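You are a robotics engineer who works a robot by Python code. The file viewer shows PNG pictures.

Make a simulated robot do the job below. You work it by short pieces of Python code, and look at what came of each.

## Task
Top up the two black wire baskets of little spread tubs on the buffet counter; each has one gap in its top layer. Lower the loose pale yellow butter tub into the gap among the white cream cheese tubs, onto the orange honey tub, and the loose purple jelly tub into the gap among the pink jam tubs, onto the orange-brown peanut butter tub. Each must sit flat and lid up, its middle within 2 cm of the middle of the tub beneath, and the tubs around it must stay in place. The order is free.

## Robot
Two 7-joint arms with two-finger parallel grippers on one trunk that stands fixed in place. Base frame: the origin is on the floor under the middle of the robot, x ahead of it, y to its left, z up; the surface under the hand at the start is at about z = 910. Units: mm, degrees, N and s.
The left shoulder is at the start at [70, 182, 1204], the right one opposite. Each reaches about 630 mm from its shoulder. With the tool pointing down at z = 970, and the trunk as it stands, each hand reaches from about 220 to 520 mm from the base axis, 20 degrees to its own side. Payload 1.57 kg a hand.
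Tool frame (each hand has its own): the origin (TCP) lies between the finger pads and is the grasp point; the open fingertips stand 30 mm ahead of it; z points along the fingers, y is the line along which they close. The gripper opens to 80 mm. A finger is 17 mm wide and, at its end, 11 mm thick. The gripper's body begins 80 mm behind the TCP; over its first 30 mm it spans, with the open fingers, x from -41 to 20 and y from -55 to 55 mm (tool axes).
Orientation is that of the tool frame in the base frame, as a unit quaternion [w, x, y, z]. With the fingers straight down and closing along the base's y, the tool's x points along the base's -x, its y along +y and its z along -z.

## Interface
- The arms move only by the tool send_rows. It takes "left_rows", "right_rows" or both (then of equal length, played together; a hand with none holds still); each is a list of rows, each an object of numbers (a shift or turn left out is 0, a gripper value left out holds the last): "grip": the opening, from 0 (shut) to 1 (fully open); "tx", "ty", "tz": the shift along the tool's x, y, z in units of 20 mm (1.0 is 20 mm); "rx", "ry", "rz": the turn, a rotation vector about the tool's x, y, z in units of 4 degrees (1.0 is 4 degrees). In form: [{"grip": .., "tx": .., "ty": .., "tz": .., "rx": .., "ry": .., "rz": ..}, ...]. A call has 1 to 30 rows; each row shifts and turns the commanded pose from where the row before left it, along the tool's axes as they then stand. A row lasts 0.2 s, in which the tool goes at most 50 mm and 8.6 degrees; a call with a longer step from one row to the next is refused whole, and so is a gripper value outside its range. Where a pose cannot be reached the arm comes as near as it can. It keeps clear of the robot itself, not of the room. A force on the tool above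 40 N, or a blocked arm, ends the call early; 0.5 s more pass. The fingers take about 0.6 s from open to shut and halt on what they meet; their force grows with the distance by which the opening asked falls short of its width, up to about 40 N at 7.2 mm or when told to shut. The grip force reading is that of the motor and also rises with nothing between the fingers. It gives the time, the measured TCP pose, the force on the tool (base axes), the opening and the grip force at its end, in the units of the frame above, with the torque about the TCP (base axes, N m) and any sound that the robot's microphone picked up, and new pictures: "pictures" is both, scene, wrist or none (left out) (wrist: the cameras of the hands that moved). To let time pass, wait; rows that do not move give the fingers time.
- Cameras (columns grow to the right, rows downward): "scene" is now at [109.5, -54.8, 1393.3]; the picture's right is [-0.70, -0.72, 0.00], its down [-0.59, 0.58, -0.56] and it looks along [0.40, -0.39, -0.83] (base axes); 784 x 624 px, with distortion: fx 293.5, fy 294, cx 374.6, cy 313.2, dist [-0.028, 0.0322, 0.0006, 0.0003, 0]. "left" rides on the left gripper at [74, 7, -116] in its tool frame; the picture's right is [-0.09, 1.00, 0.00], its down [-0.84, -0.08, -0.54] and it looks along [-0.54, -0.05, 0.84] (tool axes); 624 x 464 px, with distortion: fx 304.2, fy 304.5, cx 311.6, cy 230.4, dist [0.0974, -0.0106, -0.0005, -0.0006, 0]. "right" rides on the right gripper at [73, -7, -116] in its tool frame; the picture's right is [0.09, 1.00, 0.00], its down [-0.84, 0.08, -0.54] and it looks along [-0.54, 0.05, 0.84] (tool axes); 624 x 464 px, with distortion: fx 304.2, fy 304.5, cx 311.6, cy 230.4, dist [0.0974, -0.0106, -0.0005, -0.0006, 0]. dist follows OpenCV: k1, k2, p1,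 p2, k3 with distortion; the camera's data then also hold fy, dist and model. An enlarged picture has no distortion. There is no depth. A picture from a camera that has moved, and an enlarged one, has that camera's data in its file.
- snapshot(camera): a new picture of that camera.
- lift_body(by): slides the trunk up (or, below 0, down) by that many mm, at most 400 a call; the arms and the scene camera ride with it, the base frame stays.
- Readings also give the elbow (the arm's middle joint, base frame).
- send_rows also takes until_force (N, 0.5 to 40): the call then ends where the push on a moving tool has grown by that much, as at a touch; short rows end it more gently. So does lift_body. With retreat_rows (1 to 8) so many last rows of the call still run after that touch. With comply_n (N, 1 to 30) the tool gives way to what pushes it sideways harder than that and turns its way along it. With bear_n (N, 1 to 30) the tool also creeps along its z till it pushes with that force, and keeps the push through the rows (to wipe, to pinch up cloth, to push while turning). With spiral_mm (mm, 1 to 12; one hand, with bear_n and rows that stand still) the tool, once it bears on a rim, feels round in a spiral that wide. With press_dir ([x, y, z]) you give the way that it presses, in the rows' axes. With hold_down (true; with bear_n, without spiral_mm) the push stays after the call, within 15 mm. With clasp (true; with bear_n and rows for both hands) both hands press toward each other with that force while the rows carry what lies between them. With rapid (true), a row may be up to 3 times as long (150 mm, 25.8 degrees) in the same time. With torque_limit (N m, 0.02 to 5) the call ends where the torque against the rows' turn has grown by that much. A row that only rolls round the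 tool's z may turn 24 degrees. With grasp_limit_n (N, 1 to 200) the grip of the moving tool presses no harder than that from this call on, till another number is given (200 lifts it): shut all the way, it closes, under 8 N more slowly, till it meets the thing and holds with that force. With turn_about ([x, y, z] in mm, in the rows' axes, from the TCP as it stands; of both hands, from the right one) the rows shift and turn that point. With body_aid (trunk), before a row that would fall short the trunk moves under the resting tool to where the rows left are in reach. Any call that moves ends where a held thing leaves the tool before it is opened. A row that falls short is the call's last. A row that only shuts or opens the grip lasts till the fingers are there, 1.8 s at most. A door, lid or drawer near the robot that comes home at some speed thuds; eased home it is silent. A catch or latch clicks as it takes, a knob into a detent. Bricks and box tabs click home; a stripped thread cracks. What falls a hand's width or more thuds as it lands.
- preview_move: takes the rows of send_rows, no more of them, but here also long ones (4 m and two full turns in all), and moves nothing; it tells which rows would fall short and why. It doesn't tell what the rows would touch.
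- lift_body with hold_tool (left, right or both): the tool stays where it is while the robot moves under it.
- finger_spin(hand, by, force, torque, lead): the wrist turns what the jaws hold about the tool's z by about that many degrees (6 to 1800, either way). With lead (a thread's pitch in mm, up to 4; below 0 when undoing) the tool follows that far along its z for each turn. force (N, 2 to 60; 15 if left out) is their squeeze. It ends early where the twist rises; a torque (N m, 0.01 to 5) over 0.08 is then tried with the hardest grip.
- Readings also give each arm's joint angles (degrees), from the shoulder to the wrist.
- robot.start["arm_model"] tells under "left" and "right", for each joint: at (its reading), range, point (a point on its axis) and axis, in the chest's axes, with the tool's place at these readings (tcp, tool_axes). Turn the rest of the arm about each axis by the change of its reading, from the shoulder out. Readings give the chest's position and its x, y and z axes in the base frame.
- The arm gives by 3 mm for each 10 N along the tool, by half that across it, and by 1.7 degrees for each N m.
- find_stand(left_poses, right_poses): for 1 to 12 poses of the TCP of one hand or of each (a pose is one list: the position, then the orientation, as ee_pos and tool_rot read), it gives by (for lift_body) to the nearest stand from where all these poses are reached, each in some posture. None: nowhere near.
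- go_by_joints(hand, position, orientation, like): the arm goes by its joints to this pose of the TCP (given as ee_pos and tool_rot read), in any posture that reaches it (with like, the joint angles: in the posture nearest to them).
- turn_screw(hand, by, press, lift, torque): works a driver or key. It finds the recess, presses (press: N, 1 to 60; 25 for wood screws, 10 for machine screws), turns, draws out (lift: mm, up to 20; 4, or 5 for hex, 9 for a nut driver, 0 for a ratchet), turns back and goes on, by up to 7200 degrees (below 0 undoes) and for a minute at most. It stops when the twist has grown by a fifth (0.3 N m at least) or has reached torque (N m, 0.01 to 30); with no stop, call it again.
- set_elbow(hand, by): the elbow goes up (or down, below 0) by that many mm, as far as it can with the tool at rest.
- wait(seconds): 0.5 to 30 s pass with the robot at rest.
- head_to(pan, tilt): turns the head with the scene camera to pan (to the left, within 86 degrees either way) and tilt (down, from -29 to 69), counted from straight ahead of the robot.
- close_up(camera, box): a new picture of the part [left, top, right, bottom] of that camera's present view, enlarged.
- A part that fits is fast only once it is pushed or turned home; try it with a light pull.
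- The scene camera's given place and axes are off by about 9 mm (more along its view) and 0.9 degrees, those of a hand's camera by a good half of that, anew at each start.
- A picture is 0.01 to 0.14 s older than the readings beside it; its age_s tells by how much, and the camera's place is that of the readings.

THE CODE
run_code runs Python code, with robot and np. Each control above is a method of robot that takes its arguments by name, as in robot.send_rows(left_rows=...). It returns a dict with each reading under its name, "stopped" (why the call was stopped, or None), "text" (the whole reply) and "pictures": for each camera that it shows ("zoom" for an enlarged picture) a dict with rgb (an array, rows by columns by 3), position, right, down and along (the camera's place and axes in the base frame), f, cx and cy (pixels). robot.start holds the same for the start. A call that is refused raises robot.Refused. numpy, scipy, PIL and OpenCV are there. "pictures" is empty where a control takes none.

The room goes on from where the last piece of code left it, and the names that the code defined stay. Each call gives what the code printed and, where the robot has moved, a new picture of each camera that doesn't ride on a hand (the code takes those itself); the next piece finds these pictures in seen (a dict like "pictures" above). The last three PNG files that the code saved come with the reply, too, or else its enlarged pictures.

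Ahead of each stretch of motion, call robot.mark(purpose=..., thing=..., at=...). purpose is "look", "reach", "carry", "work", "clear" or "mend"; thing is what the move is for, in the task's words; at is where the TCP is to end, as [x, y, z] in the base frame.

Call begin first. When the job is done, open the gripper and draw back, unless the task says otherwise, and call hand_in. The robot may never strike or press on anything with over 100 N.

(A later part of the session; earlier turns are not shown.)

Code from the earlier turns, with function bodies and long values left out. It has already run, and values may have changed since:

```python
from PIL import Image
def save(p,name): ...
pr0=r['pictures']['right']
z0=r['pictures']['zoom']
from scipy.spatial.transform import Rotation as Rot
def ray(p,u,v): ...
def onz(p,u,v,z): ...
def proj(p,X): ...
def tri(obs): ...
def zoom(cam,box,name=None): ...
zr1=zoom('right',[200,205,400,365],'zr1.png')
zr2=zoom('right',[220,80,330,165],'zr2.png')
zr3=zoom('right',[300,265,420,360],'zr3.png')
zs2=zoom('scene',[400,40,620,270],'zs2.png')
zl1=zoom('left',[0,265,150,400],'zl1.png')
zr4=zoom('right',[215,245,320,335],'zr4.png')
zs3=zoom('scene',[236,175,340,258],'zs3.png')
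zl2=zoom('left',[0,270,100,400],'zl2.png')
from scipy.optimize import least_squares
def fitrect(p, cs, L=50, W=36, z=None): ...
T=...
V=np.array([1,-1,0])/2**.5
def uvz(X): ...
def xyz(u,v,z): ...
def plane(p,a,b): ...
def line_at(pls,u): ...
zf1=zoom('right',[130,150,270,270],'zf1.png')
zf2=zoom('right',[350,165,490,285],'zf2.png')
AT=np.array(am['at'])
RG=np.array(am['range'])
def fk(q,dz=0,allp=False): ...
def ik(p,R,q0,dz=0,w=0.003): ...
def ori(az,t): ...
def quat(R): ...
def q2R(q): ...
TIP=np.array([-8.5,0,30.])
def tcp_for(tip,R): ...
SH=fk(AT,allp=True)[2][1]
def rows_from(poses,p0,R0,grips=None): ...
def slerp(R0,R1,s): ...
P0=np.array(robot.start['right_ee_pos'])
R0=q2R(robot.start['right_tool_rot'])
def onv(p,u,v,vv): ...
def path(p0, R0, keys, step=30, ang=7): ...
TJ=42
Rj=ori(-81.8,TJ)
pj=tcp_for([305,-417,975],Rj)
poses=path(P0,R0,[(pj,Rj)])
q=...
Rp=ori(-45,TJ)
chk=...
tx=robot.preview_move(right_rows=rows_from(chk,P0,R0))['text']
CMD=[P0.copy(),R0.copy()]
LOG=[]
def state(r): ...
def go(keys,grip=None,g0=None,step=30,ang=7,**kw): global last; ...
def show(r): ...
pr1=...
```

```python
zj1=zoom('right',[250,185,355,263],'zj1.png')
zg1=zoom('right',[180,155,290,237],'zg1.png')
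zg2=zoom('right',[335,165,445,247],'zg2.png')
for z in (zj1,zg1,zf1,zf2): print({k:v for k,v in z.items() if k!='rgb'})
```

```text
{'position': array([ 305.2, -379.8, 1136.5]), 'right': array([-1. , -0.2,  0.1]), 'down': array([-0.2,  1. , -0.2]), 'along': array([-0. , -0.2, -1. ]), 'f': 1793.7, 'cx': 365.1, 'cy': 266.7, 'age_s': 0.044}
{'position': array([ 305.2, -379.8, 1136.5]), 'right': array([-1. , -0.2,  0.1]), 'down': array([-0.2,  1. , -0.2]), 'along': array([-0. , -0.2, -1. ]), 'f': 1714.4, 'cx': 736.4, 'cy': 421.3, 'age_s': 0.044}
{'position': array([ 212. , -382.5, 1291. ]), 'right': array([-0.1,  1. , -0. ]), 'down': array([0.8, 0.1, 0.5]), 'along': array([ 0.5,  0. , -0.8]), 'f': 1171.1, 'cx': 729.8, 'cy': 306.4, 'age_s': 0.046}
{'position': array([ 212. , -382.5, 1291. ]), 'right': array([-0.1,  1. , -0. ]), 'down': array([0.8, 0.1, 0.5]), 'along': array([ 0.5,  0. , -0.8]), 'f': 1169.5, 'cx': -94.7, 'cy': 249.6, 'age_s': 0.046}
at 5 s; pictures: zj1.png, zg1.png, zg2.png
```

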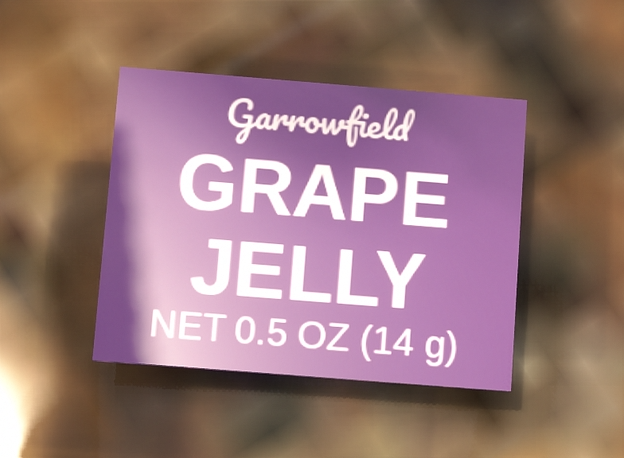

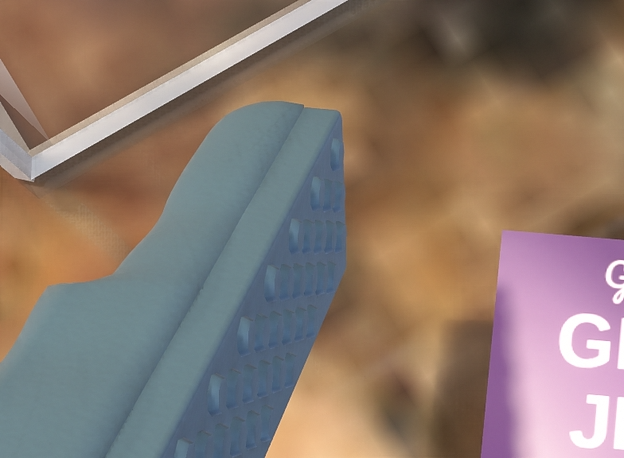

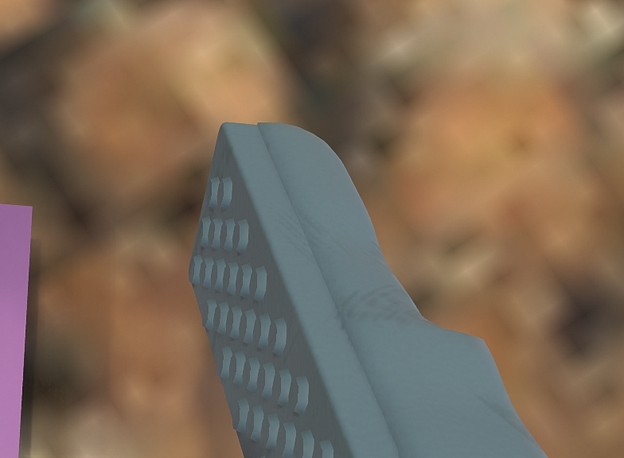

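```python
p1,R1=state(last)
def in_tool(pic,p,R):
    d=dict(pic);d['position']=R.T@(pic['position']-p)
    for k in('right','down','along'): d[k]=R.T@pic[k]
    return d
FT=[]  # (pic in tool frame, point in tool frame, pixel)
for pic,pp,RR,y,a,b in [(zf1,P0,R0,-40,(415,90),(421,197)),(zf2,P0,R0,40,(184,87),(160,192)),(zg1,p1,R1,-34.05,(341,110),(346,269)),(zg2,p1,R1,34.05,(221,122),(188,275))]:
    t=in_tool(pic,pp,RR)
    FT+= [(t,[8.5,y,30],a),(t,[-8.5,y,30],b)]
    print(y,onz(t,*a,30),onz(t,*b,30))
# observations: (name, cam, view id, pic, corners TL,TR,BR,BL)
OBS=[('jelly','r',0,zr2,[(230,351),(196,108),(372,99),(394,344)]),
('jelly','r',1,zj1,[(120,67),(527,100),(511,391),(92,360)]),
('butter','r',0,zr3,[(389,171),(537,144),(551,218),(407,247)]),
('butter','l',-1,zl1,[(32,90),(107,49),(179,103),(109,143)]),
('butter','s',-2,*T['butter']),
('honey','s',-2,*T['honey']),
('honey','r',0,zr3,[None,(335,324),(250,368),None]),
('honey','l',-1,zl2,[None,(46,202),(28,247),None]),
('c22','r',0,zr3,[(146,323),(54,247),None,(232,274)]),
('c20','r',0,zr3,[None,(270,419),(356,379),None]),
('c10','l',-1,zl2,[(120,384),(0,343),(17,303),(139,345)]),
('pb','r',0,*T['pb']),('j_fl','r',0,*T['j_fl']),('j_fr','r',0,*T['j_fr'])]
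for k in ('c00','c01','c02','c10','c11','c12','c20','c22'): OBS.append((k,'s',-2,*T[k]))
def corr(pic,c,view=None):
    Rc=np.column_stack([pic['right'],pic['down'],pic['along']]);d=dict(pic)
    c=np.array(c)+(0 if view is None else view)
    d['position']=pic['position']+Rc@c[:3];Rn=Rc@Rot.from_rotvec(np.radians(c[3:])).as_matrix()
    d['right'],d['down'],d['along']=Rn.T;return d
def corners(t,L,W):
    c,s=np.cos(np.radians(t[3])),np.sin(np.radians(t[3]))
    return np.array([[t[0]+c*a-s*b,t[1]+s*a+c*b,t[2]] for a,b in [(-L/2,W/2),(L/2,W/2),(L/2,-W/2),(-L/2,-W/2)]])
def ba(OBS,same=(),show_=True,extra=None):
    names=list(dict.fromkeys(o[0] for o in OBS));views=sorted(set(o[2] for o in OBS))
    t0={}
    for n in names:
        o=max((o for o in OBS if o[0]==n),key=lambda o:sum(c is not None for c in o[4]));t0[n]=fitrect(o[3],o[4])[:4]
    x0=np.concatenate([np.zeros(18),[50,36],np.zeros(6*len(views))]+[t0[n] for n in names])
    def un(x):
        C=dict(r=x[:6],s=x[6:12],l=x[12:18]);Vw={v:x[20+6*i:26+6*i] for i,v in enumerate(views)};k=20+6*len(views)
        return C,x[18],x[19],Vw,{n:x[k+4*i:k+4*i+4] for i,n in enumerate(names)}
    def res(x):
        C,L,W,Vw,Tb=un(x);r=[C['r']/[3,3,3,.35,.35,.35],C['l']/[3,3,3,.35,.35,.35],C['s']/[5,5,8,.6,.6,.6],[(L-50)/1.5,(W-36)/1.5]]
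        r+=[v/[.8,.8,.8,.12,.12,.12] for v in Vw.values()]
        for t,X,px in FT: r.append((proj(corr(t,C['r']),X)-px)/t['f']*160/0.4)
        for n,c,v,pic,cs in OBS:
            pc=corr(pic,C[c],Vw[v]);K=corners(Tb[n],L,W)
            r+=[(proj(pc,K[i])-cs[i])/1.5 for i in range(4) if cs[i] is not None]
        for g in same:
            zs=np.array([Tb[n][2] for n in g if n in Tb]);r.append((zs-zs.mean())/0.3)
        if extra: r.append(extra(C,L,W,Tb))
        return np.concatenate(r)
    s=least_squares(res,x0,loss='soft_l1',f_scale=2);sd=np.sqrt(np.diag(np.linalg.pinv(s.jac.T@s.jac)))
    C,L,W,Vw,Tb=un(s.x);S=un(sd)
    if show_:
        print('cost',s.cost,len(s.fun),'L,W',L,W);print({k:np.round(v,2).tolist() for k,v in C.items()})
        for n in names: print(n,Tb[n],'uvz',uvz(Tb[n][:3]),'sd',S[4][n])
    return C,L,W,Vw,Tb
SAME=[('jelly','butter'),('c00','c01','c02','c10','c11','c12','c20','c22'),('j_fl','j_fr','j_mr','j_bl','j_br')]
C,L,W,Vw,Tb=ba(OBS,SAME)
print(fitrect(zj1,OBS[1][4]))
```

```text
-40 [  9.  -42.5  30. ] [ -6.9 -42.4  30. ]
40 [ 9.  37.3 30. ] [-7.5 37.6 30. ]
-34.05 [  7.7 -37.   30. ] [ -8.6 -37.1  30. ]
34.05 [ 7.4 31.2 30. ] [-9.1 31.3 30. ]
cost 52.303427323797095 222 L,W 50.256741265562354 36.253507196057065
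{'r': [3.09, 1.43, -0.1, 0.4, -0.09, -0.31], 's': [3.37, 3.37, 2.6, -0.26, 0.49, -0.98], 'l': [-0.47, 3.42, 5.41, 0.12, 0.42, 0.23]}
jelly [ 303.7 -418.9  922.3 -171.5] uvz [ 81.4 510.9 922.3] sd [0.8 0.9 1.9 0.3]
butter [ 579.7 -209.5  922.3  112.8] uvz [-261.8  558.   922.3] sd [2.4 1.6 2.  0.4]
honey [ 620.9 -281.4  942.8   45. ] uvz [-240.   638.   942.8] sd [2.8 1.6 2.  0.5]
c22 [ 582.9 -324.7  958.8 -133.1] uvz [-182.5  641.8  958.8] sd [2.6 1.5 2.  0.8]
c20 [ 664.  -240.   958.8 -137. ] uvz [-299.8  639.2  958.8] sd [3.2 1.7 2.  0.9]
c10 [ 700.1 -273.9  958.8 -134.1] uvz [-301.4  688.7  958.8] sd [3.3 1.8 2.1 0.5]
pb [ 553.1 -423.7  974.6   45.4] uvz [-91.5 690.7 974.6] sd [4.3 1.5 4.3 0.6]
j_fl [ 517.5 -392.1  988.9 -132.9] uvz [-88.7 643.2 988.9] sd [2.6 1.2 2.7 0.5]
j_fr [ 478.1 -432.8  988.8 -134.9] uvz [-32.  644.1 988.8] sd [2.3 1.3 2.7 0.6]
c00 [ 732.8 -307.1  958.8 -132.1] uvz [-301.   735.3  958.8] sd [3.5 1.9 2.1 0.7]
c01 [ 690.4 -348.7  958.8 -131.4] uvz [-241.7  734.8  958.8] sd [3.2 1.8 2.1 0.6]
c02 [ 648.3 -392.2  958.8 -131.4] uvz [-181.1  735.8  958.8] sd [3.  1.8 2.1 0.6]
c11 [ 658.2 -317.3  958.8 -131.2] uvz [-241.1  689.8  958.8] sd [3.1 1.7 2.1 0.6]
c12 [ 615.3 -357.3  958.8 -133.1] uvz [-182.4  687.8  958.8] sd [2.9 1.7 2.1 0.7]
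[ 306.1 -418.7  923.1 -171.8    0.4]
at 5 s; pictures: none, as the robot has not moved
```

```python
def cc(pic,c,v): return corr(pic,C[c],Vw.get(v))
print('jam rim FL',(lambda r:(uvz(r[0]),r[1]))(tri([(cc(z0,'s',-2),499,250),(cc(zr4,'r',0),559,323)])))
print('jam base FL',(lambda r:(uvz(r[0]),r[1]))(tri([(cc(z0,'s',-2),520,402),(cc(zr4,'r',0),556,90)])))
print('cc base FL',(lambda r:(uvz(r[0]),r[1]))(tri([(cc(zs3,'s',-2),60,552),(cc(zr3,'r',0),458,337),(cc(zl2,'l',-1),285,197)])))
ps=plane(cc(zs3,'s',-2),(0,378),(640,385));pr=plane(cc(zr3,'r',0),(175,203),(430,427));pl=plane(cc(zl2,'l',-1),(0,252),(180,318))
for u in (-200,-245,-290): print(line_at([ps,pr],u),line_at([pl,pr],u),line_at([ps,pl],u))
print('case',[(lambda r:(uvz(r[0]),r[1]))(tri([(cc(pr0,'r',0),*a),(cc(pr1,'r',1),*b)])) for a,b in [((141,67),(385,71)),((265,192),(183,187))]])
print('j_mr',[uvz(onz(cc(zr4,'r',0),*c,989)) for c in [(219,251),(131,319)]])
print('j_bl',[uvz(onz(cc(zr1,'r',0),*c,989)) for c in [(179,366),(133,398),(107,311),(61,352)]])
def crop(p,box,s,name):
    im=Image.fromarray(np.asarray(p['rgb']).astype(np.uint8)).crop(box);im=im.resize((im.width*s,im.height*s),Image.BICUBIC)
    im=im.point(lambda x:int(255*(x/255)**0.6));im.save(name)
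crop(z0,(470,150,700,420),3,'a.png');crop(zr1,(20,0,380,420),2,'b.png')
zq=zoom('right',[0,30,200,250],'c.png')
```

```text
jam rim FL (array([-120.1,  609.2, 1003.6]), [0.2, 0.2])
jam base FL (array([-118.2,  608.3,  908.3]), [0.3, 0.3])
cc base FL (array([-339.1,  607.1,  907. ]), [0.9, 0.7, 0.2])
[-200.   606.1  976.7] [-200.   607.1  975.1] [-200.   609.7  973.7]
[-245.   605.7  976. ] [-245.   606.1  975.4] [-245.   607.   974.9]
[-290.   605.3  975.2] [-290.   605.1  975.7] [-290.   604.3  976.1]
case [(array([208.7, 585.1, 908. ]), [0.5, 0.5]), (array([ 23.5, 580.1, 917.7]), [0.8, 0.8])]
j_mr [array([-54.6, 671.6, 989. ]), array([-57.3, 708.4, 989. ])]
j_bl [array([-112.6,  720.5,  989. ]), array([-115.3,  757.5,  989. ]), array([-61.9, 719.3, 989. ]), array([-67.4, 759.6, 989. ])]
at 5 s; pictures: a.png, b.png, c.png
```

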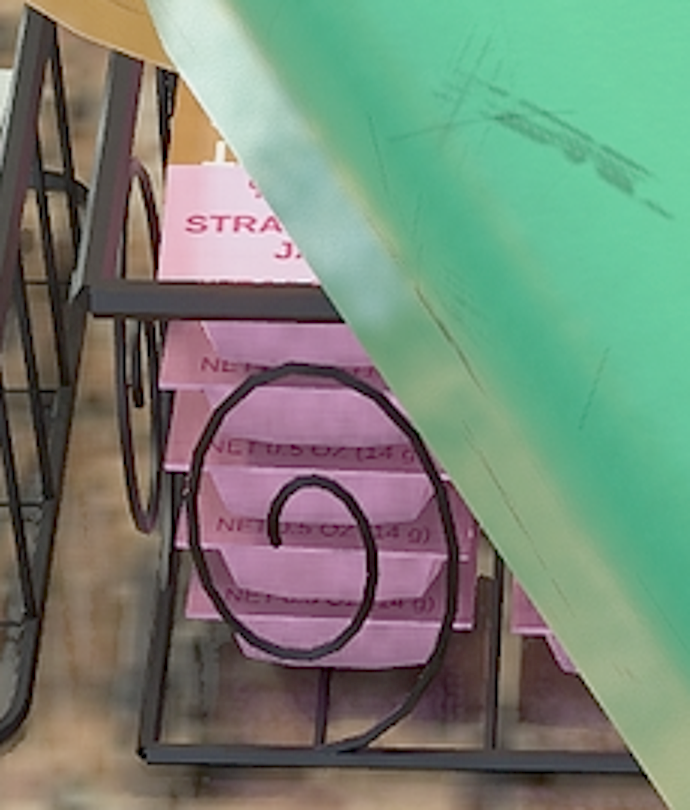

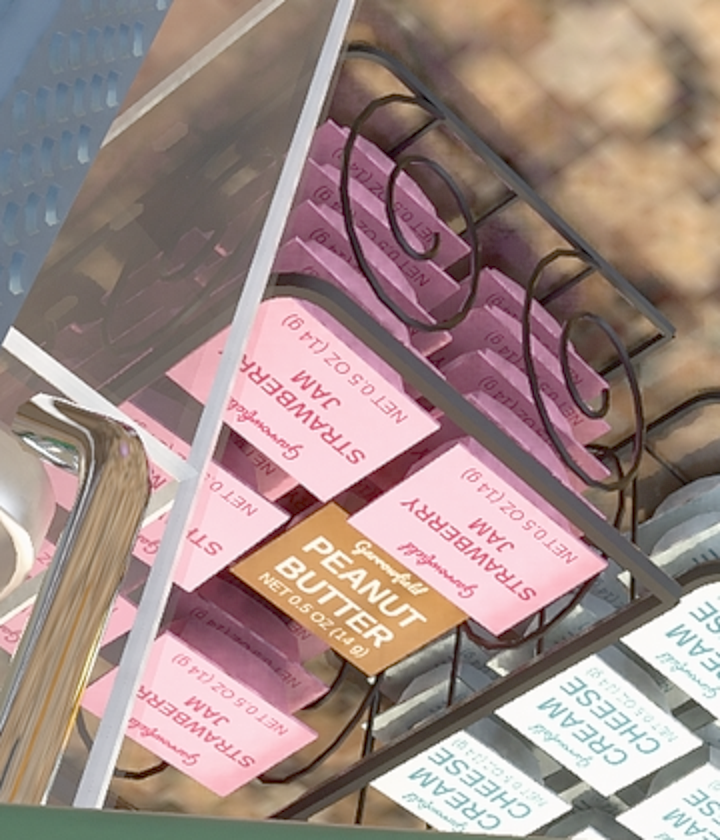

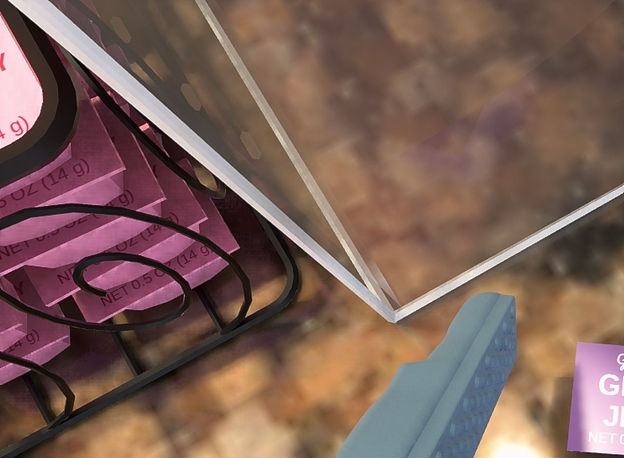

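```python
def onx(p,u,v,x):
    o,d=ray(p,u,v); return o+d*(x-o[0])/d[0]
t2=corr(in_tool(zg2,p1,R1),C['r']);t1=corr(in_tool(zg1,p1,R1),C['r'])
for c in [(221,122),(260,123),(300,128),(335,155),(360,205),(390,270),(423,320),(484,339),(505,385),(548,457)]: print(c,onx(t2,*c,8.5)-[0,34.05,30],onx(t2,*c,7.5)-[0,34.05,30])
print('left rim r',[uvz(onz(cc(zr1,'r',0),*c,1003.6)) for c in [(345,302),(250,355),(160,406)]])
print('left rim s',[uvz(onz(cc(z0,'s',-2),*c,1003.6)) for c in [(502,240),(511,175)]])
TJ=40
Rj=ori(8.4,TJ);Rp=ori(-45,TJ)
keys=[(tcp_for([303.7,-418.9,942],Rj),Rj)]
poses=path(*CMD,keys)
q=np.array(last['right_joint angles'])
for p,R in poses:
    q,e=ik(p,R,q,w=0.02);P=fk(q,allp=True)[2]
    print(p+R@TIP,q,round(e,1),'cam',uvz(p+R@[73,-7,-116]),'elbow',P[3])
chk=poses+[(tcp_for([303.7,-418.9,918],Rj),Rj),(tcp_for([340,-380,1000],Rj),Rj),(tcp_for(xyz(-89,600,1050),Rp),Rp),(tcp_for(xyz(-89,692,1030),Rp),Rp),(tcp_for(xyz(-89,692,985),Rp),Rp)]
print(robot.preview_move(right_rows=rows_from(chk,*CMD))['text'])
```

```text
(221, 122) [ 8.5 -0.7 -2.4] [ 7.5 -0.1 -0. ]
(260, 123) [ 8.5  3.1 -1.8] [7.5 3.7 0.6]
(300, 128) [ 8.5  6.8 -2.1] [7.5 7.5 0.2]
(335, 155) [ 8.5  8.8 -7.4] [ 7.5  9.6 -5.2]
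(360, 205) [  8.5   8.8 -17.2] [  7.5   9.6 -15.1]
(390, 270) [  8.5   8.5 -28.5] [  7.5   9.3 -26.6]
(423, 320) [  8.5   9.2 -36.1] [  7.5   9.9 -34.3]
(484, 339) [  8.5  13.3 -38.2] [  7.5  14.1 -36.4]
(505, 385) [  8.5  12.9 -44.5] [  7.5  13.7 -42.9]
(548, 457) [  8.5  13.1 -53.3] [  7.5  13.9 -51.8]
left rim r [array([-118.3,  614.9, 1003.6]), array([-117.4,  673.5, 1003.6]), array([-117. ,  735.1, 1003.6])]
left rim s [array([-119.5,  616.9, 1003.6]), array([-119.9,  666.9, 1003.6])]
[ 305.3 -417.5  973.8] [126.8 -12.9 144.7 127.5  24.4  -9.8  45.1] 0.0 cam [  52.9  484.2 1136.9] elbow [ 253.9 -145.4 1319.4]
[ 305.8 -418.2  971.8] [128.8  -8.5 146.  130.7  17.9 -17.4  43.6] 0.0 cam [  55.8  483.  1134.9] elbow [ 251.6 -161.7 1326.8]
[ 306.3 -418.9  969.3] [130.4  -3.4 146.  133.8  10.4 -25.6  41.3] 0.0 cam [  59.2  481.8 1132.5] elbow [ 248.9 -181.1 1332.3]
[ 306.8 -419.4  966.9] [131.4   1.7 144.7 136.1   2.6 -32.8  38.4] 0.0 cam [  62.9  480.8 1130.2] elbow [ 245.7 -200.8 1335.2]
[ 307.2 -419.8  964.5] [132.2   6.6 142.5 137.5  -5.5 -39.   35.3] 0.0 cam [  66.7  480.1 1127.9] elbow [ 241.7 -220.2 1336.2]
[ 307.4 -420.   962.1] [132.8  11.4 139.5 137.9 -14.2 -44.   32. ] 0.0 cam [  70.5  479.7 1125.6] elbow [ 236.8 -238.9 1335.8]
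[ 307.6 -420.1  959.7] [133.4  16.  136.1 137.3 -23.2 -47.8  29. ] 0.0 cam [  74.5  479.5 1123.3] elbow [ 230.8 -256.4 1334.3]
[ 307.5 -420.2  957.3] [133.9  20.1 132.7 135.7 -32.4 -50.6  26.6] 0.0 cam [  78.5  479.6 1120.9] elbow [ 224.4 -272.1 1332.1]
[ 307.4 -420.1  954.9] [134.3  23.9 129.4 133.2 -41.8 -52.7  25. ] 0.0 cam [  82.4  480.  1118.6] elbow [ 218.1 -285.7 1329.1]
[ 307.1 -419.9  952.5] [134.3  27.2 126.4 129.8 -51.  -54.5  24.4] 0.0 cam [  86.4  480.6 1116.3] elbow [ 212.7 -297.3 1325.2]
[ 306.6 -419.7  950.1] [133.8  30.1 124.  125.8 -59.8 -56.3  24.5] 0.0 cam [  90.3  481.6 1114. ] elbow [ 208.5 -306.9 1320.2]
[ 305.9 -419.5  947.6] [132.8  32.6 122.2 121.1 -68.  -58.5  25.1] 0.0 cam [  94.1  482.8 1111.7] elbow [ 205.7 -315.2 1314.1]
[ 305.1 -419.2  945.2] [131.4  35.  121.1 115.9 -75.4 -61.1  25.8] 0.0 cam [  97.8  484.2 1109.4] elbow [ 203.9 -322.4 1307. ]
[ 304.3 -419.   943.2] [129.8  36.9 120.5 111.1 -81.1 -63.4  26.4] 0.0 cam [ 100.8  485.7 1107.4] elbow [ 202.7 -328.1 1300.4]
[ 303.7 -418.9  942. ] [128.9  38.1 120.4 108.1 -84.2 -64.8  26.8] 0.0 cam [ 102.5  486.6 1106.2] elbow [ 202.  -331.3 1296.4]
right hand would fall short: row 19, 20 (row 19: joint 7 at its end (1 is at the shoulder); short by 18.0 mm and 0.0 degrees; another posture of the arm reaches the last pose; with body_aid the robot looks for a place from which the rows are in reach)
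at 5 s; pictures: scene
```

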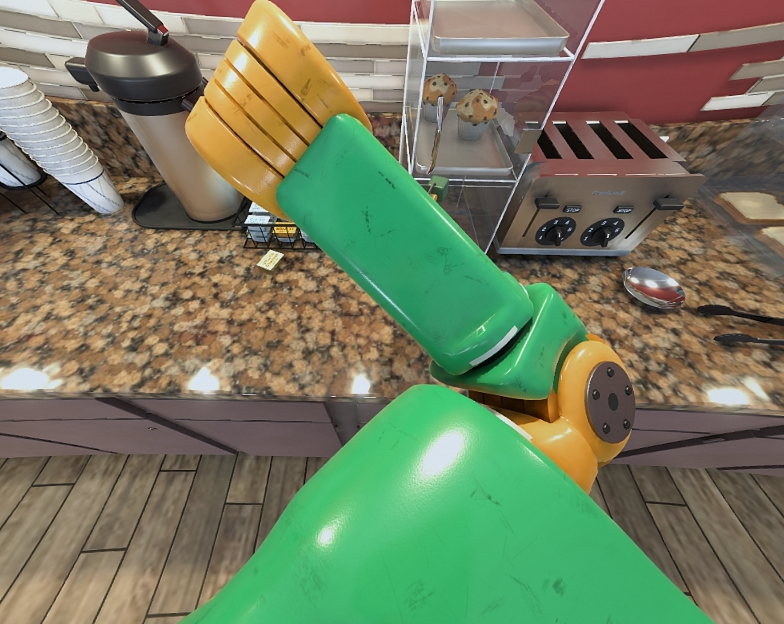

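```python
qJ=q.copy()
r=robot.preview_move(right_rows=rows_from(poses,*CMD));print({k:v for k,v in r.items() if k!='pictures'})
pPB=tcp_for(xyz(-87,690,1020),Rp)
rng=np.random.default_rng(0)
sol=[]
for i in range(30):
    qq,e=ik(pPB,Rp,rng.uniform(RG[:,0],RG[:,1]))
    if e<.5: sol.append((qq,fk(qq,allp=True)[2][3]))
for s in sorted(sol,key=lambda s:s[0][2]): print(*s)
Rb=ori(22.8,50);Rh=ori(-39,50)
for name,p,R in [('butter',tcp_for([579.7,-209.5,918],Rb),Rb),('honey',tcp_for(xyz(-240,640,960),Rh),Rh)]:
    sol=[]
    for i in range(24):
        qq,e=ik(p,R,rng.uniform(RG[:,0],RG[:,1]),dz=-70)
        if e<.5 and qq[2]>-20: sol.append((qq,fk(qq,-70,allp=True)[2][3]))
    print(name)
    for s in sorted(sol,key=lambda s:s[0][2]): print(*s)
```

```text
{'stopped': None, 'text': 'every row is in reach', 'every row is in reach': ''}
[ 111.6   35.7 -146.    49.5  -83.7   47.3   62.3] [ 248.8 -298.7 1255.4]
[  72.8   38.7  -44.5   49.5   28.2  -77.  -135. ] [ 247.2 -305.6 1166.7]
[  68.7   34.3  -29.5   49.5 -163.    79.3   39.4] [ 251.3 -295.3 1155.1]
[  68.7   34.3  -29.5   49.5 -163.    79.3   39.4] [ 251.3 -295.3 1155.1]
[  68.7   34.3  -29.5   49.5 -163.    79.3   39.4] [ 251.3 -295.3 1155.1]
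[ 73.5   3.7  46.6  49.5 129.5  69.3   6.2] [ 282.5 -211.8 1157.9]
[ 82.8  -1.9  71.3  49.5 107.7  59.1  -0. ] [ 288.3 -195.4 1184.3]
[ 98.7  -1.9 108.9  49.5  71.   41.9   0.2] [ 287.8 -195.5 1230.7]
[ 106.7    2.6  129.8   49.5 -136.5  -33.5 -171. ] [ 282.6 -208.5 1253.4]
[ 106.7    2.6  129.8   49.5 -136.5  -33.5 -171. ] [ 282.6 -208.5 1253.4]
[ 111.4    7.8  145.4   49.5 -163.   -29.7 -158.5] [ 276.7 -223.6 1266.1]
butter
[ 45.   10.   12.8  73.8  27.7 -78.9 145.2] [ 237.  -224.2  998.5]
[  47.9    1.5   25.2   73.8 -163.    82.6  -43.8] [ 245.6 -196.8 1003.5]
[ 68.3 -17.6  68.9  73.8 -18.1 -82.3 106.1] [ 272.5 -135.4 1062.8]
[ 97.4 -15.7 118.5  73.8 -50.2 -65.   80.2] [ 285.3 -141.1 1152. ]
[ 109.2   -5.7  142.6   73.9  114.3   51.  -110.2] [ 282.5 -173.1 1190.1]
honey
[ 72.    3.9 -18.1  35.4 163.   70.3  47.9] [ 284.4 -189.2 1087.3]
[  71.7    3.1  -15.4   35.4  -19.4  -70.  -133. ] [ 284.3 -187.2 1086.6]
[ 71.1  -1.6   0.2  35.4 146.9  67.8  42.1] [ 284.  -175.4 1085.1]
[ 81.5 -17.2  66.9  35.4  88.   49.8  31.2] [ 283.8 -136.5 1111.6]
[ 84.3 -18.1  77.   35.4  78.5  46.8  31.7] [ 284.  -134.4 1118.4]
[ 85.4 -18.3  80.8  35.4  74.8  45.7  32.1] [ 284.1 -133.9 1121.1]
[ 93.8 -17.5 110.1  35.4  43.4  38.2  38.8] [ 284.8 -135.8 1141.4]
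at 5 s; pictures: scene
```

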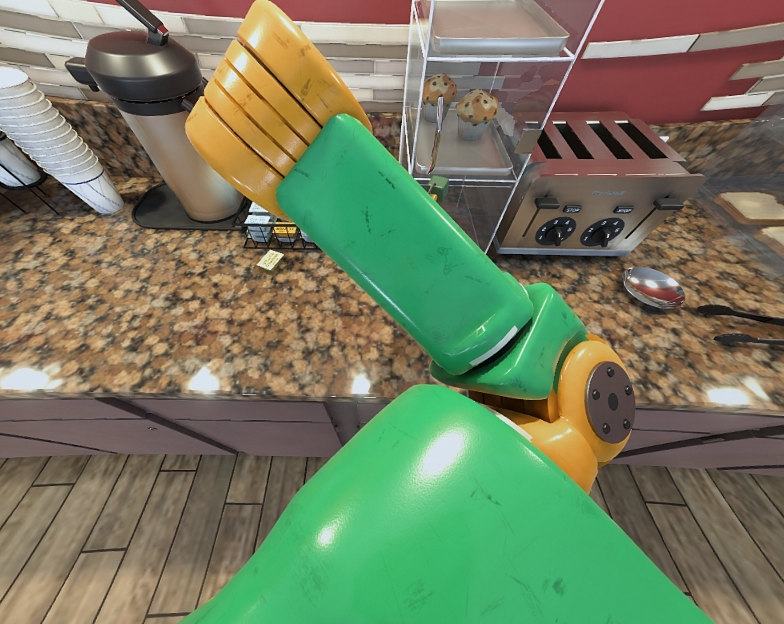

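```python
gJ=[303.7,-418.9,918]
qa,_=ik(tcp_for([306,-414,960],Rj),Rj,qJ,w=0.02)
for q3 in (110,130,143):
  for vv,zz in ((560,1040),(600,1045)):
    qb,e=ik(tcp_for(xyz(-87,vv,zz),Rp),Rp,np.array([125,0,q3,100,40,30,10.]),w=0.02)
    mid=[fk(qa+(qb-qa)*s) for s in np.linspace(0,1,15)]
    chk=poses[2::3]+[(tcp_for(gJ,Rj),Rj)]+mid+[(tcp_for(xyz(-87,690,1030),Rp),Rp),(tcp_for(xyz(-87,690,985),Rp),Rp)]
    print(q3,vv,qb,robot.preview_move(right_rows=rows_from(chk,*CMD))['text'])
for p,R in mid: print(uvz(p+R@TIP),'az %.0f tilt %.0f'%(np.degrees(np.arctan2(R[1,2],R[0,2])),np.degrees(np.arccos(-R[2,2]))),'lid tilt %.0f'%np.degrees(np.arccos((R@Rj.T)[2,2].clip(-1,1))),'cam',uvz(p+R@[73,-7,-116]))
```

```text
110 560 [135.4 -21.4 146.  106.3  61.4  13.1 -14.5] right hand would fall short: row 21 (row 21: the arm would meet the robot's body; short by 18.0 mm and 3.0 degrees; another posture of the arm reaches the last pose; with body_aid the robot looks for a place from which the rows are in reach)
110 600 [130.7 -13.5 143.3  93.   43.8  16.7  -0.4] every row is in reach
130 560 [135.4 -21.4 146.  106.3  61.4  13.1 -14.5] right hand would fall short: row 21 (row 21: the arm would meet the robot's body; short by 18.0 mm and 3.0 degrees; another posture of the arm reaches the last pose; with body_aid the robot looks for a place from which the rows are in reach)
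130 600 [131.4 -12.6 144.6  93.   39.6  15.8   2.9] every row is in reach
143 560 [135.4 -21.4 146.  106.3  61.4  13.1 -14.5] right hand would fall short: row 21 (row 21: the arm would meet the robot's body; short by 18.0 mm and 3.0 degrees; another posture of the arm reaches the last pose; with body_aid the robot looks for a place from which the rows are in reach)
143 600 [131.7 -12.1 145.3  93.   37.3  15.5   4.7] every row is in reach
[ 76.4 509.1 960. ] az 8 tilt 40 lid tilt 0 cam [  97.4  484.8 1124.2]
[ 83.  550.  970.7] az -5 tilt 41 lid tilt 8 cam [  88.6  506.2 1132.1]
[ 88.2 586.2 986.2] az -16 tilt 44 lid tilt 15 cam [  79.5  526.2 1142.2]
[  91.6  616.6 1004.4] az -25 tilt 47 lid tilt 21 cam [  70.   544.1 1153.7]
[  93.1  640.8 1023.6] az -33 tilt 51 lid tilt 25 cam [  60.1  559.7 1166.2]
[  92.3  658.7 1041.9] az -39 tilt 54 lid tilt 28 cam [  49.7  572.6 1178.9]
[  88.8  670.5 1057.7] az -44 tilt 57 lid tilt 30 cam [  38.8  582.6 1191. ]
[  82.2  676.8 1069.9] az -48 tilt 58 lid tilt 30 cam [  27.3  589.7 1201.8]
[  72.   678.1 1077.6] az -52 tilt 59 lid tilt 29 cam [  14.8  594.1 1210.6]
[  57.6  674.9 1080.8] az -54 tilt 58 lid tilt 27 cam [   1.3  595.8 1217.1]
[  38.7  667.7 1079.4] az -55 tilt 56 lid tilt 23 cam [ -13.7  595.1 1220.8]
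[  14.7  656.7 1074.1] az -55 tilt 53 lid tilt 19 cam [ -30.5  592.1 1221.7]
[ -14.4  641.9 1065.8] az -54 tilt 49 lid tilt 13 cam [ -49.3  586.7 1219.9]
[ -48.4  623.1 1055.7] az -51 tilt 45 lid tilt 7 cam [ -70.5  578.9 1215.6]
[ -87.  600. 1045.] az -45 tilt 40 lid tilt 0 cam [ -94.   568.6 1209.2]
at 5 s; pictures: scene
```

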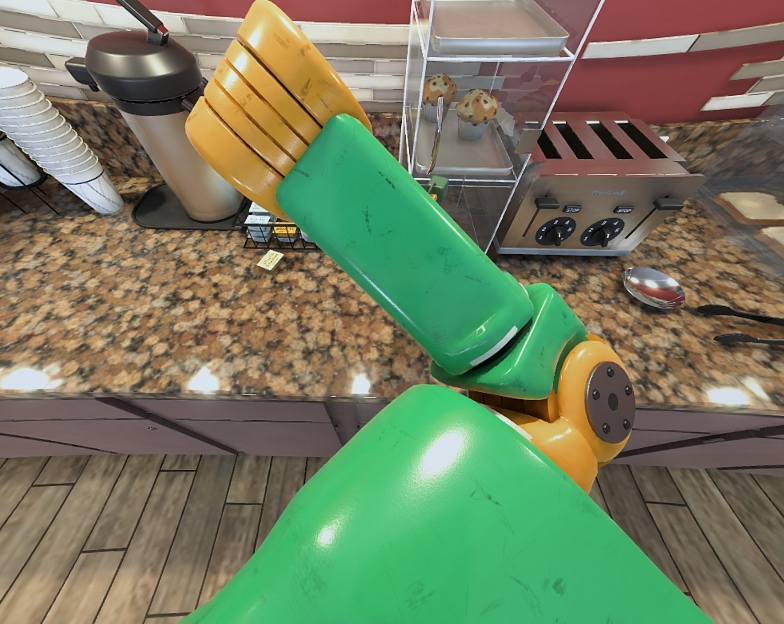

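```python
def K(u,v,z,az,t): R=ori(az,t); return (tcp_for(xyz(u,v,z),R),R)
pre=[poses[7],poses[-1],(tcp_for(gJ,Rj),Rj)]
import time
t0=time.time()
for via in [(0,530,1015,-30,40),(0,530,1015,-45,40),(0,530,1015,-55,40),(20,520,1010,-50,40),(20,520,1010,-60,40),(0,530,1015,-45,32),(20,520,1010,-45,30),(-40,550,1025,-45,40),(-40,550,1025,-45,35)]:
    ps=path(*pre[-1],[K(76,510,950,2,40),K(*via),K(-80,605,1040,-45,40),K(-87,688,1035,-45,40)])
    print(via,len(ps),robot.preview_move(right_rows=rows_from(pre+ps+[K(-87,690,985,-45,40)],*CMD))['text'][:150],round(time.time()-t0))
```

```text
(0, 530, 1015, -30, 40) 15 right hand would fall short: row 18, 19 (row 18: joint 7 at its end (1 is at the shoulder); short by 11.0 mm and 0.0 degrees; another posture of the a 1
(0, 530, 1015, -45, 40) 17 right hand would fall short: row 20, 21 (row 20: joint 7 at its end (1 is at the shoulder); short by 11.0 mm and 0.0 degrees; another posture of the a 2
(0, 530, 1015, -55, 40) 19 right hand would fall short: row 22, 23 (row 22: joint 7 at its end (1 is at the shoulder); short by 12.0 mm and 0.0 degrees; another posture of the a 3
(20, 520, 1010, -50, 40) 19 right hand would fall short: row 22, 23 (row 22: joint 7 at its end (1 is at the shoulder); short by 12.0 mm and 0.0 degrees; another posture of the a 4
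(20, 520, 1010, -60, 40) 20 right hand would fall short: row 23, 24 (row 23: joint 7 at its end (1 is at the shoulder); short by 11.0 mm and 0.0 degrees; another posture of the a 5
(0, 530, 1015, -45, 32) 17 right hand would fall short: row 20, 21 (row 20: joint 7 at its end (1 is at the shoulder); short by 11.0 mm and 0.0 degrees; another posture of the a 6
(20, 520, 1010, -45, 30) 18 right hand would fall short: row 21, 22 (row 21: joint 7 at its end (1 is at the shoulder); short by 11.0 mm and 0.0 degrees; another posture of the a 7
(-40, 550, 1025, -45, 40) 15 right hand would fall short: row 18, 19 (row 18: joint 7 at its end (1 is at the shoulder); short by 11.0 mm and 0.0 degrees; another posture of the a 7
(-40, 550, 1025, -45, 35) 15 right hand would fall short: row 18, 19 (row 18: joint 7 at its end (1 is at the shoulder); short by 11.0 mm and 0.0 degrees; another posture of the a 8
at 5 s; pictures: scene
```

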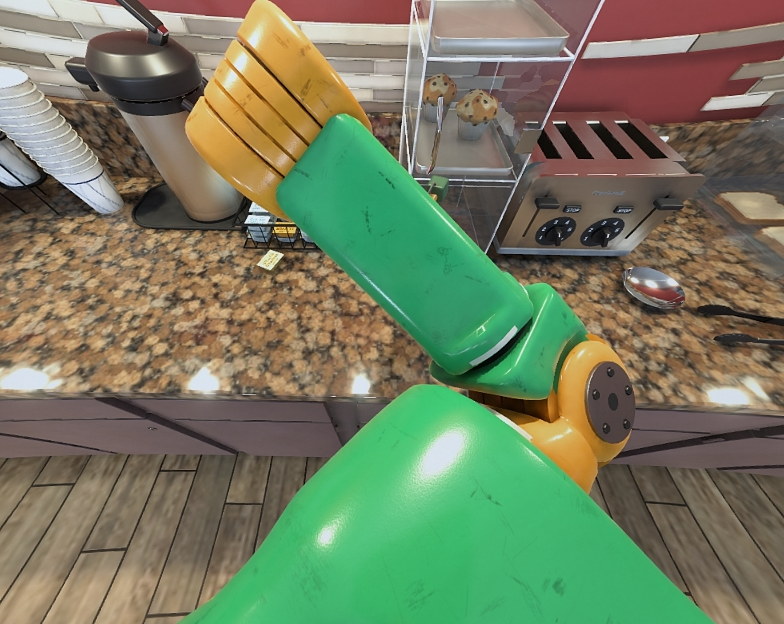

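```python
for mid in [(81,511,962,-37,20),(81,511,962,-37,15),(81,511,962,-45,10),(81,511,965,-55,22)]:
    pa=path(*CMD,[K(*mid),(tcp_for([303.7,-418.9,942],Rj),Rj)],ang=14,step=60)
    ps=path(tcp_for(gJ,Rj),Rj,[K(76,510,950,4,40),K(-10,540,1020,-22,40),K(-80,605,1040,-42,40),K(-87,688,1035,-45,40)],ang=9,step=40)
    print(mid,len(pa),len(ps),robot.preview_move(right_rows=rows_from(pa+[(tcp_for(gJ,Rj),Rj)]+ps+[K(-87,690,985,-45,40)],*CMD))['text'][:150])
pa=path(*CMD,[K(81,511,962,-45,15),(tcp_for([303.7,-418.9,942],Rj),Rj)])
q=np.array(last['right_joint angles'])
for p,R in pa+ps:
    q,e=ik(p,R,q,w=0.02);P=fk(q,allp=True)[2]
    print(uvz(p+R@TIP),q,round(e,1),'cam',uvz(p+R@[73,-7,-116]),'elbow',P[3])
```

```text
(81, 511, 962, -37, 20) 9 10 right hand would fall short: row 20, 21 (row 20: joint 7 at its end (1 is at the shoulder); short by 9.0 mm and 0.0 degrees; another posture of the ar
(81, 511, 962, -37, 15) 9 10 right hand would fall short: row 20, 21 (row 20: joint 7 at its end (1 is at the shoulder); short by 9.0 mm and 0.0 degrees; another posture of the ar
(81, 511, 962, -45, 10) 9 10 right hand would fall short: row 7 (row 7: joint 1 at its end (1 is at the shoulder); short by 6.0 mm and 12.0 degrees; another posture of the arm rea
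(81, 511, 965, -55, 22) 9 10 right hand would fall short: row 20, 21 (row 20: joint 7 at its end (1 is at the shoulder); short by 9.0 mm and 0.0 degrees; another posture of the ar
[ 79.3 511.2 974.1] [127.6 -11.9 144.  125.7  23.9  -6.2  44.2] 0.0 cam [  54.2  489.6 1138.2] elbow [ 252.6 -149.2 1322.5]
[ 79.6 512.2 972.6] [131.4  -5.9 144.5 125.8  18.3  -7.3  39.8] 0.0 cam [  58.7  497.7 1138. ] elbow [ 246.2 -171.8 1335.7]
[ 80.  513.1 970.8] [135.5   0.7 144.3 125.1  11.9  -6.8  34.7] 0.0 cam [  63.4  507.3 1137.2] elbow [ 236.1 -197.3 1347.6]
[ 80.4 513.6 969. ] [139.3   7.1 143.8 123.4   5.9  -4.6  29.5] 0.0 cam [  67.4  516.9 1135.8] elbow [ 224.1 -221.4 1356.1]
[ 80.8 513.6 967.2] [142.9  13.1 143.2 120.9   0.6  -1.   24.3] 0.0 cam [  70.6  526.4 1133.7] elbow [ 210.9 -243.9 1361.3]
[ 81.1 513.2 965.4] [146.3  18.8 142.8 117.6  -4.    3.9  19.1] 0.0 cam [  72.8  535.6 1131. ] elbow [ 197.4 -264.7 1363.1]
[ 81.2 512.3 963.6] [149.2  24.3 142.8 113.7  -7.8   9.8  13.9] 0.0 cam [  74.   544.3 1127.7] elbow [ 184.6 -283.7 1361.8]
[ 81.  511.1 961.9] [151.6  29.4 143.1 109.7 -10.9  15.6   8.6] 0.0 cam [  73.9  551.6 1124.1] elbow [ 173.4 -300.2 1357.9]
[ 80.7 512.5 960.1] [155.1  32.5 141.7 112.4 -14.6  11.1   3.9] 0.0 cam [  73.6  545.3 1124.1] elbow [ 160.6 -310.6 1357.6]
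[ 80.5 513.5 958.2] [159.   36.2 139.7 114.5 -18.7   7.3  -1. ] 0.0 cam [  74.2  538.6 1123.6] elbow [ 146.4 -322.  1355.2]
[ 80.4 514.2 956.3] [163.5  40.2 137.  115.9 -23.2   4.5  -6.1] 0.0 cam [  75.6  531.6 1122.7] elbow [ 130.6 -334.1 1350.6]
[ 80.4 514.5 954.2] [169.   44.6 133.5 116.7 -28.    2.8 -11.5] 0.0 cam [  77.9  524.4 1121.3] elbow [ 112.9 -346.4 1343.3]
[ 80.5 514.5 952.1] [155.4  36.8 129.4 116.8 -90.9 -19.8  51.8] 0.1 cam [  81.   517.1 1119.4] elbow [ 151.6 -326.1 1348.5]
[ 80.7 514.2 949.9] [157.2  40.2 126.7 116.  -91.7 -23.3  43.8] 0.0 cam [  84.8  509.8 1117.1] elbow [ 142.7 -336.1 1342.7]
[ 80.9 513.6 947.6] [158.4  43.4 124.1 114.5 -94.4 -27.4  38.1] 0.0 cam [  89.4  502.6 1114.4] elbow [ 135.6 -345.  1335.8]
[ 81.1 512.6 945.3] [159.1  46.5 121.7 112.3 -98.1 -31.9  33.7] 0.0 cam [  94.6  495.6 1111.2] elbow [ 130.  -353.1 1327.9]
[ 81.3 511.6 943.2] [ 159.2   49.2  120.   109.8 -101.5  -35.8   30.7] 0.0 cam [  99.5  489.9 1108.2] elbow [ 126.2 -359.4 1320.5]
[ 81.5 511.  942. ] [ 159.2   50.8  119.2  108.1 -103.6  -38.2   29.1] 0.0 cam [ 102.5  486.6 1106.2] elbow [ 124.2 -363.  1315.8]
[ 78.9 510.3 938. ] [160.6  51.4 119.7 110.6 -98.6 -35.   25.4] 0.0 cam [  98.8  485.  1102.3] elbow [ 120.9 -364.4 1315.1]
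[ 68.5 510.6 964.6] [164.6  43.6 120.  119.2 -88.9 -31.1  24.1] 0.0 cam [  85.6  483.4 1128.9] elbow [ 119.6 -346.  1341.5]
[ 39.9 516.9 991.3] [160.9  31.4 128.6 127.5 -67.8 -28.8  22. ] 0.0 cam [  52.9  487.4 1155.5] elbow [ 141.5 -310.3 1367.6]
[   5.9  529.8 1012. ] [155.4  18.4 139.2 129.1 -50.5 -25.4  28.5] 0.0 cam [  14.4  498.8 1176.2] elbow [ 170.1 -264.1 1381.9]
[ -21.1  549.4 1024.9] [149.8   7.7 146.  123.8 -44.3 -19.1  43.6] 0.0 cam [ -17.2  517.4 1189.1] elbow [ 194.2 -223.1 1381. ]
[ -49.6  574.8 1034.8] [141.   -4.1 146.  112.4 -67.4 -14.4  87.6] 0.1 cam [ -49.9  542.6 1199. ] elbow [ 222.2 -178.1 1363.1]
[ -76.1  600.8 1039.9] [124.8 -18.1 131.4  97.2 -97.1 -25.3 142.4] 0.1 cam [ -80.7  569.  1204.1] elbow [ 253.4 -129.3 1314. ]
[ -91.1  630.6 1039.7] [ 114.9  -16.6  122.6   81.5 -106.9  -32.1  162.2] 0.0 cam [ -97.1  598.9 1203.9] elbow [ 270.  -137.  1284.1]
[ -90.5  665.8 1037.7] [ 103.   -10.6  107.6   64.2 -102.4  -42.6  171. ] 0.1 cam [ -97.1  634.3 1201.9] elbow [ 284.8 -162.3 1247.1]
[ -87.  688. 1035.] [ 95.1  -5.9  94.9  56.6 -90.1 -48.8 171. ] 7.1 cam [ -94.   656.6 1199.2] elbow [ 289.  -181.1 1222.4]
at 5 s; pictures: scene
```

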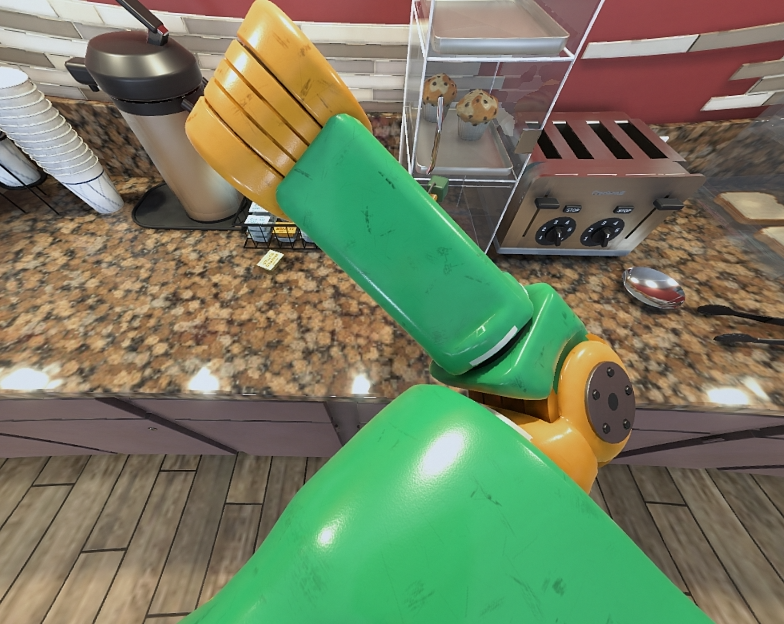

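```python
def clear_case(p,R):
    # least distance of hand points from the pastry case box and its handle
    pts=[[x,y,z] for x in(-9,9) for y in(-32,32) for z in(30,-30)]+[[x,y,z] for x in(-41,20) for y in(-55,0,55) for z in(-80,-110,-150)]+[[x,y,z] for x in(55,105) for y in(-30,20) for z in(-105,-150)]+[[25,y,50] for y in(-18,18)]
    P=np.array([uvz(p+R@np.array(a,float)) for a in pts])
    def db(lo,hi): return np.linalg.norm(np.maximum(0,np.maximum(np.array(lo)-P,P-np.array(hi))),axis=1).min()
    return min(db([20,580,900],[212,850,1400]),db([38,545,1095],[62,585,1220])),db([-345,602,900],[5,780,1007])
for m in [(20,515,1005,-25,40),(0,520,1015,-25,40),(0,520,1015,-35,40),(-20,520,1015,-30,40),(20,500,1005,-35,40)]:
    ps=path(*pre[-1],[K(76,510,950,2,40),K(*m)],ang=9,step=40)
    q=qJ.copy()
    for p,R in ps: q,e=ik(p,R,q,w=0.02)
    qb,e=ik(*K(-87,615,1042,-45,40),np.array([125,0,143,100,40,30,10.]),w=0.02)
    mid=[fk(q+(qb-q)*s) for s in np.linspace(0,1,9)[1:]]
    tx=robot.preview_move(right_rows=rows_from(pre+ps+mid+[K(-87,690,1030,-45,40),K(-87,690,985,-45,40)],*CMD))['text']
    print(m,q,tx[:100],np.min([clear_case(*a) for a in ps+mid],0))
    if 'every' in tx:
        for p,R in mid: print('   ',uvz(p+R@TIP),'az %.0f tilt %.0f'%(np.degrees(np.arctan2(R[1,2],R[0,2])),np.degrees(np.arccos(-R[2,2]))),'lid tilt %.0f'%np.degrees(np.arccos((R@Rj.T)[2,2].clip(-1,1))))
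```

```text
(20, 515, 1005, -25, 40) [140.5   1.5 132.  136.2 -48.3 -43.1  46.5] every row is in reach [ 0.  25.2]
    [  37.1  555.5 1020.6] az -37 tilt 44 lid tilt 8
    [  47.3  586.4 1037.1] az -46 tilt 48 lid tilt 14
    [  49.6  608.1 1050.7] az -52 tilt 51 lid tilt 18
    [  43.2  621.9 1059. ] az -56 tilt 52 lid tilt 19
    [  26.9  629.  1061. ] az -58 tilt 52 lid tilt 17
    [  -0.   630.2 1057.4] az -57 tilt 49 lid tilt 13
    [ -38.1  625.7 1050.1] az -53 tilt 45 lid tilt 7
    [ -87.  615. 1042.] az -45 tilt 40 lid tilt 0
(0, 520, 1015, -25, 40) [142.4  -2.6 135.4 134.2 -49.5 -37.9  52.4] every row is in reach [ 0.  32.7]
    [  14.8  558.7 1030.5] az -36 tilt 45 lid tilt 8
    [  24.4  587.7 1045.6] az -44 tilt 49 lid tilt 13
    [  27.9  607.8 1057.2] az -50 tilt 51 lid tilt 16
    [  23.8  620.3 1063.5] az -54 tilt 52 lid tilt 17
    [  11.   626.5 1063.8] az -56 tilt 51 lid tilt 16
    [ -11.4  627.5 1058.9] az -56 tilt 48 lid tilt 12
    [ -44.1  623.8 1050.7] az -52 tilt 44 lid tilt 7
    [ -87.  615. 1042.] az -45 tilt 40 lid tilt 0
(0, 520, 1015, -35, 40) [142.   -8.3 140.2 134.7 -39.2 -30.2  58.1] every row is in reach [ 0.  32.5]
    [   9.3  552.  1028.6] az -43 tilt 44 lid tilt 6
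    [  14.7  576.5 1040.6] az -49 tilt 47 lid tilt 10
    [  15.   594.2 1049.3] az -53 tilt 49 lid tilt 13
    [   9.4  606.4 1053.8] az -55 tilt 50 lid tilt 13
    [  -3.1  614.  1054.3] az -56 tilt 49 lid tilt 12
    [ -23.1  617.8 1051.4] az -55 tilt 46 lid tilt 9
    [ -51.2  618.1 1046.7] az -52 tilt 43 lid tilt 5
    [ -87.  615. 1042.] az -45 tilt 40 lid tilt 0
(-20, 520, 1015, -30, 40) [142.2  -8.5 142.  133.2 -41.6 -30.9  57.5] every row is in reach [ 0.  32.8]
    [  -9.1  553.3 1028.8] az -39 tilt 44 lid tilt 6
    [  -1.4  578.5 1041. ] az -45 tilt 47 lid tilt 11
    [   1.7  596.4 1049.9] az -50 tilt 49 lid tilt 13
    [  -1.   608.4 1054.6] az -54 tilt 50 lid tilt 13
    [ -10.5  615.4 1055.1] az -55 tilt 49 lid tilt 12
    [ -27.8  618.6 1052. ] az -55 tilt 47 lid tilt 9
    [ -53.3  618.4 1047. ] az -51 tilt 43 lid tilt 5
    [ -87.  615. 1042.] az -45 tilt 40 lid tilt 0
(20, 500, 1005, -35, 40) [140.7  -6.6 137.6 141.9 -34.6 -38.4  50. ] every row is in reach [ 0.  32.2]
    [  31.9  536.1 1018.2] az -44 tilt 44 lid tilt 7
    [  38.   564.6 1031.1] az -50 tilt 48 lid tilt 12
    [  37.5  586.1 1041.3] az -55 tilt 50 lid tilt 14
    [  29.6  601.4 1047.7] az -57 tilt 50 lid tilt 15
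    [  13.6  611.6 1049.8] az -58 tilt 49 lid tilt 13
    [ -11.1  617.3 1048.4] az -57 tilt 47 lid tilt 10
    [ -44.7  618.5 1045.1] az -53 tilt 44 lid tilt 6
    [ -87.  615. 1042.] az -45 tilt 40 lid tilt 0
at 5 s; pictures: scene
```

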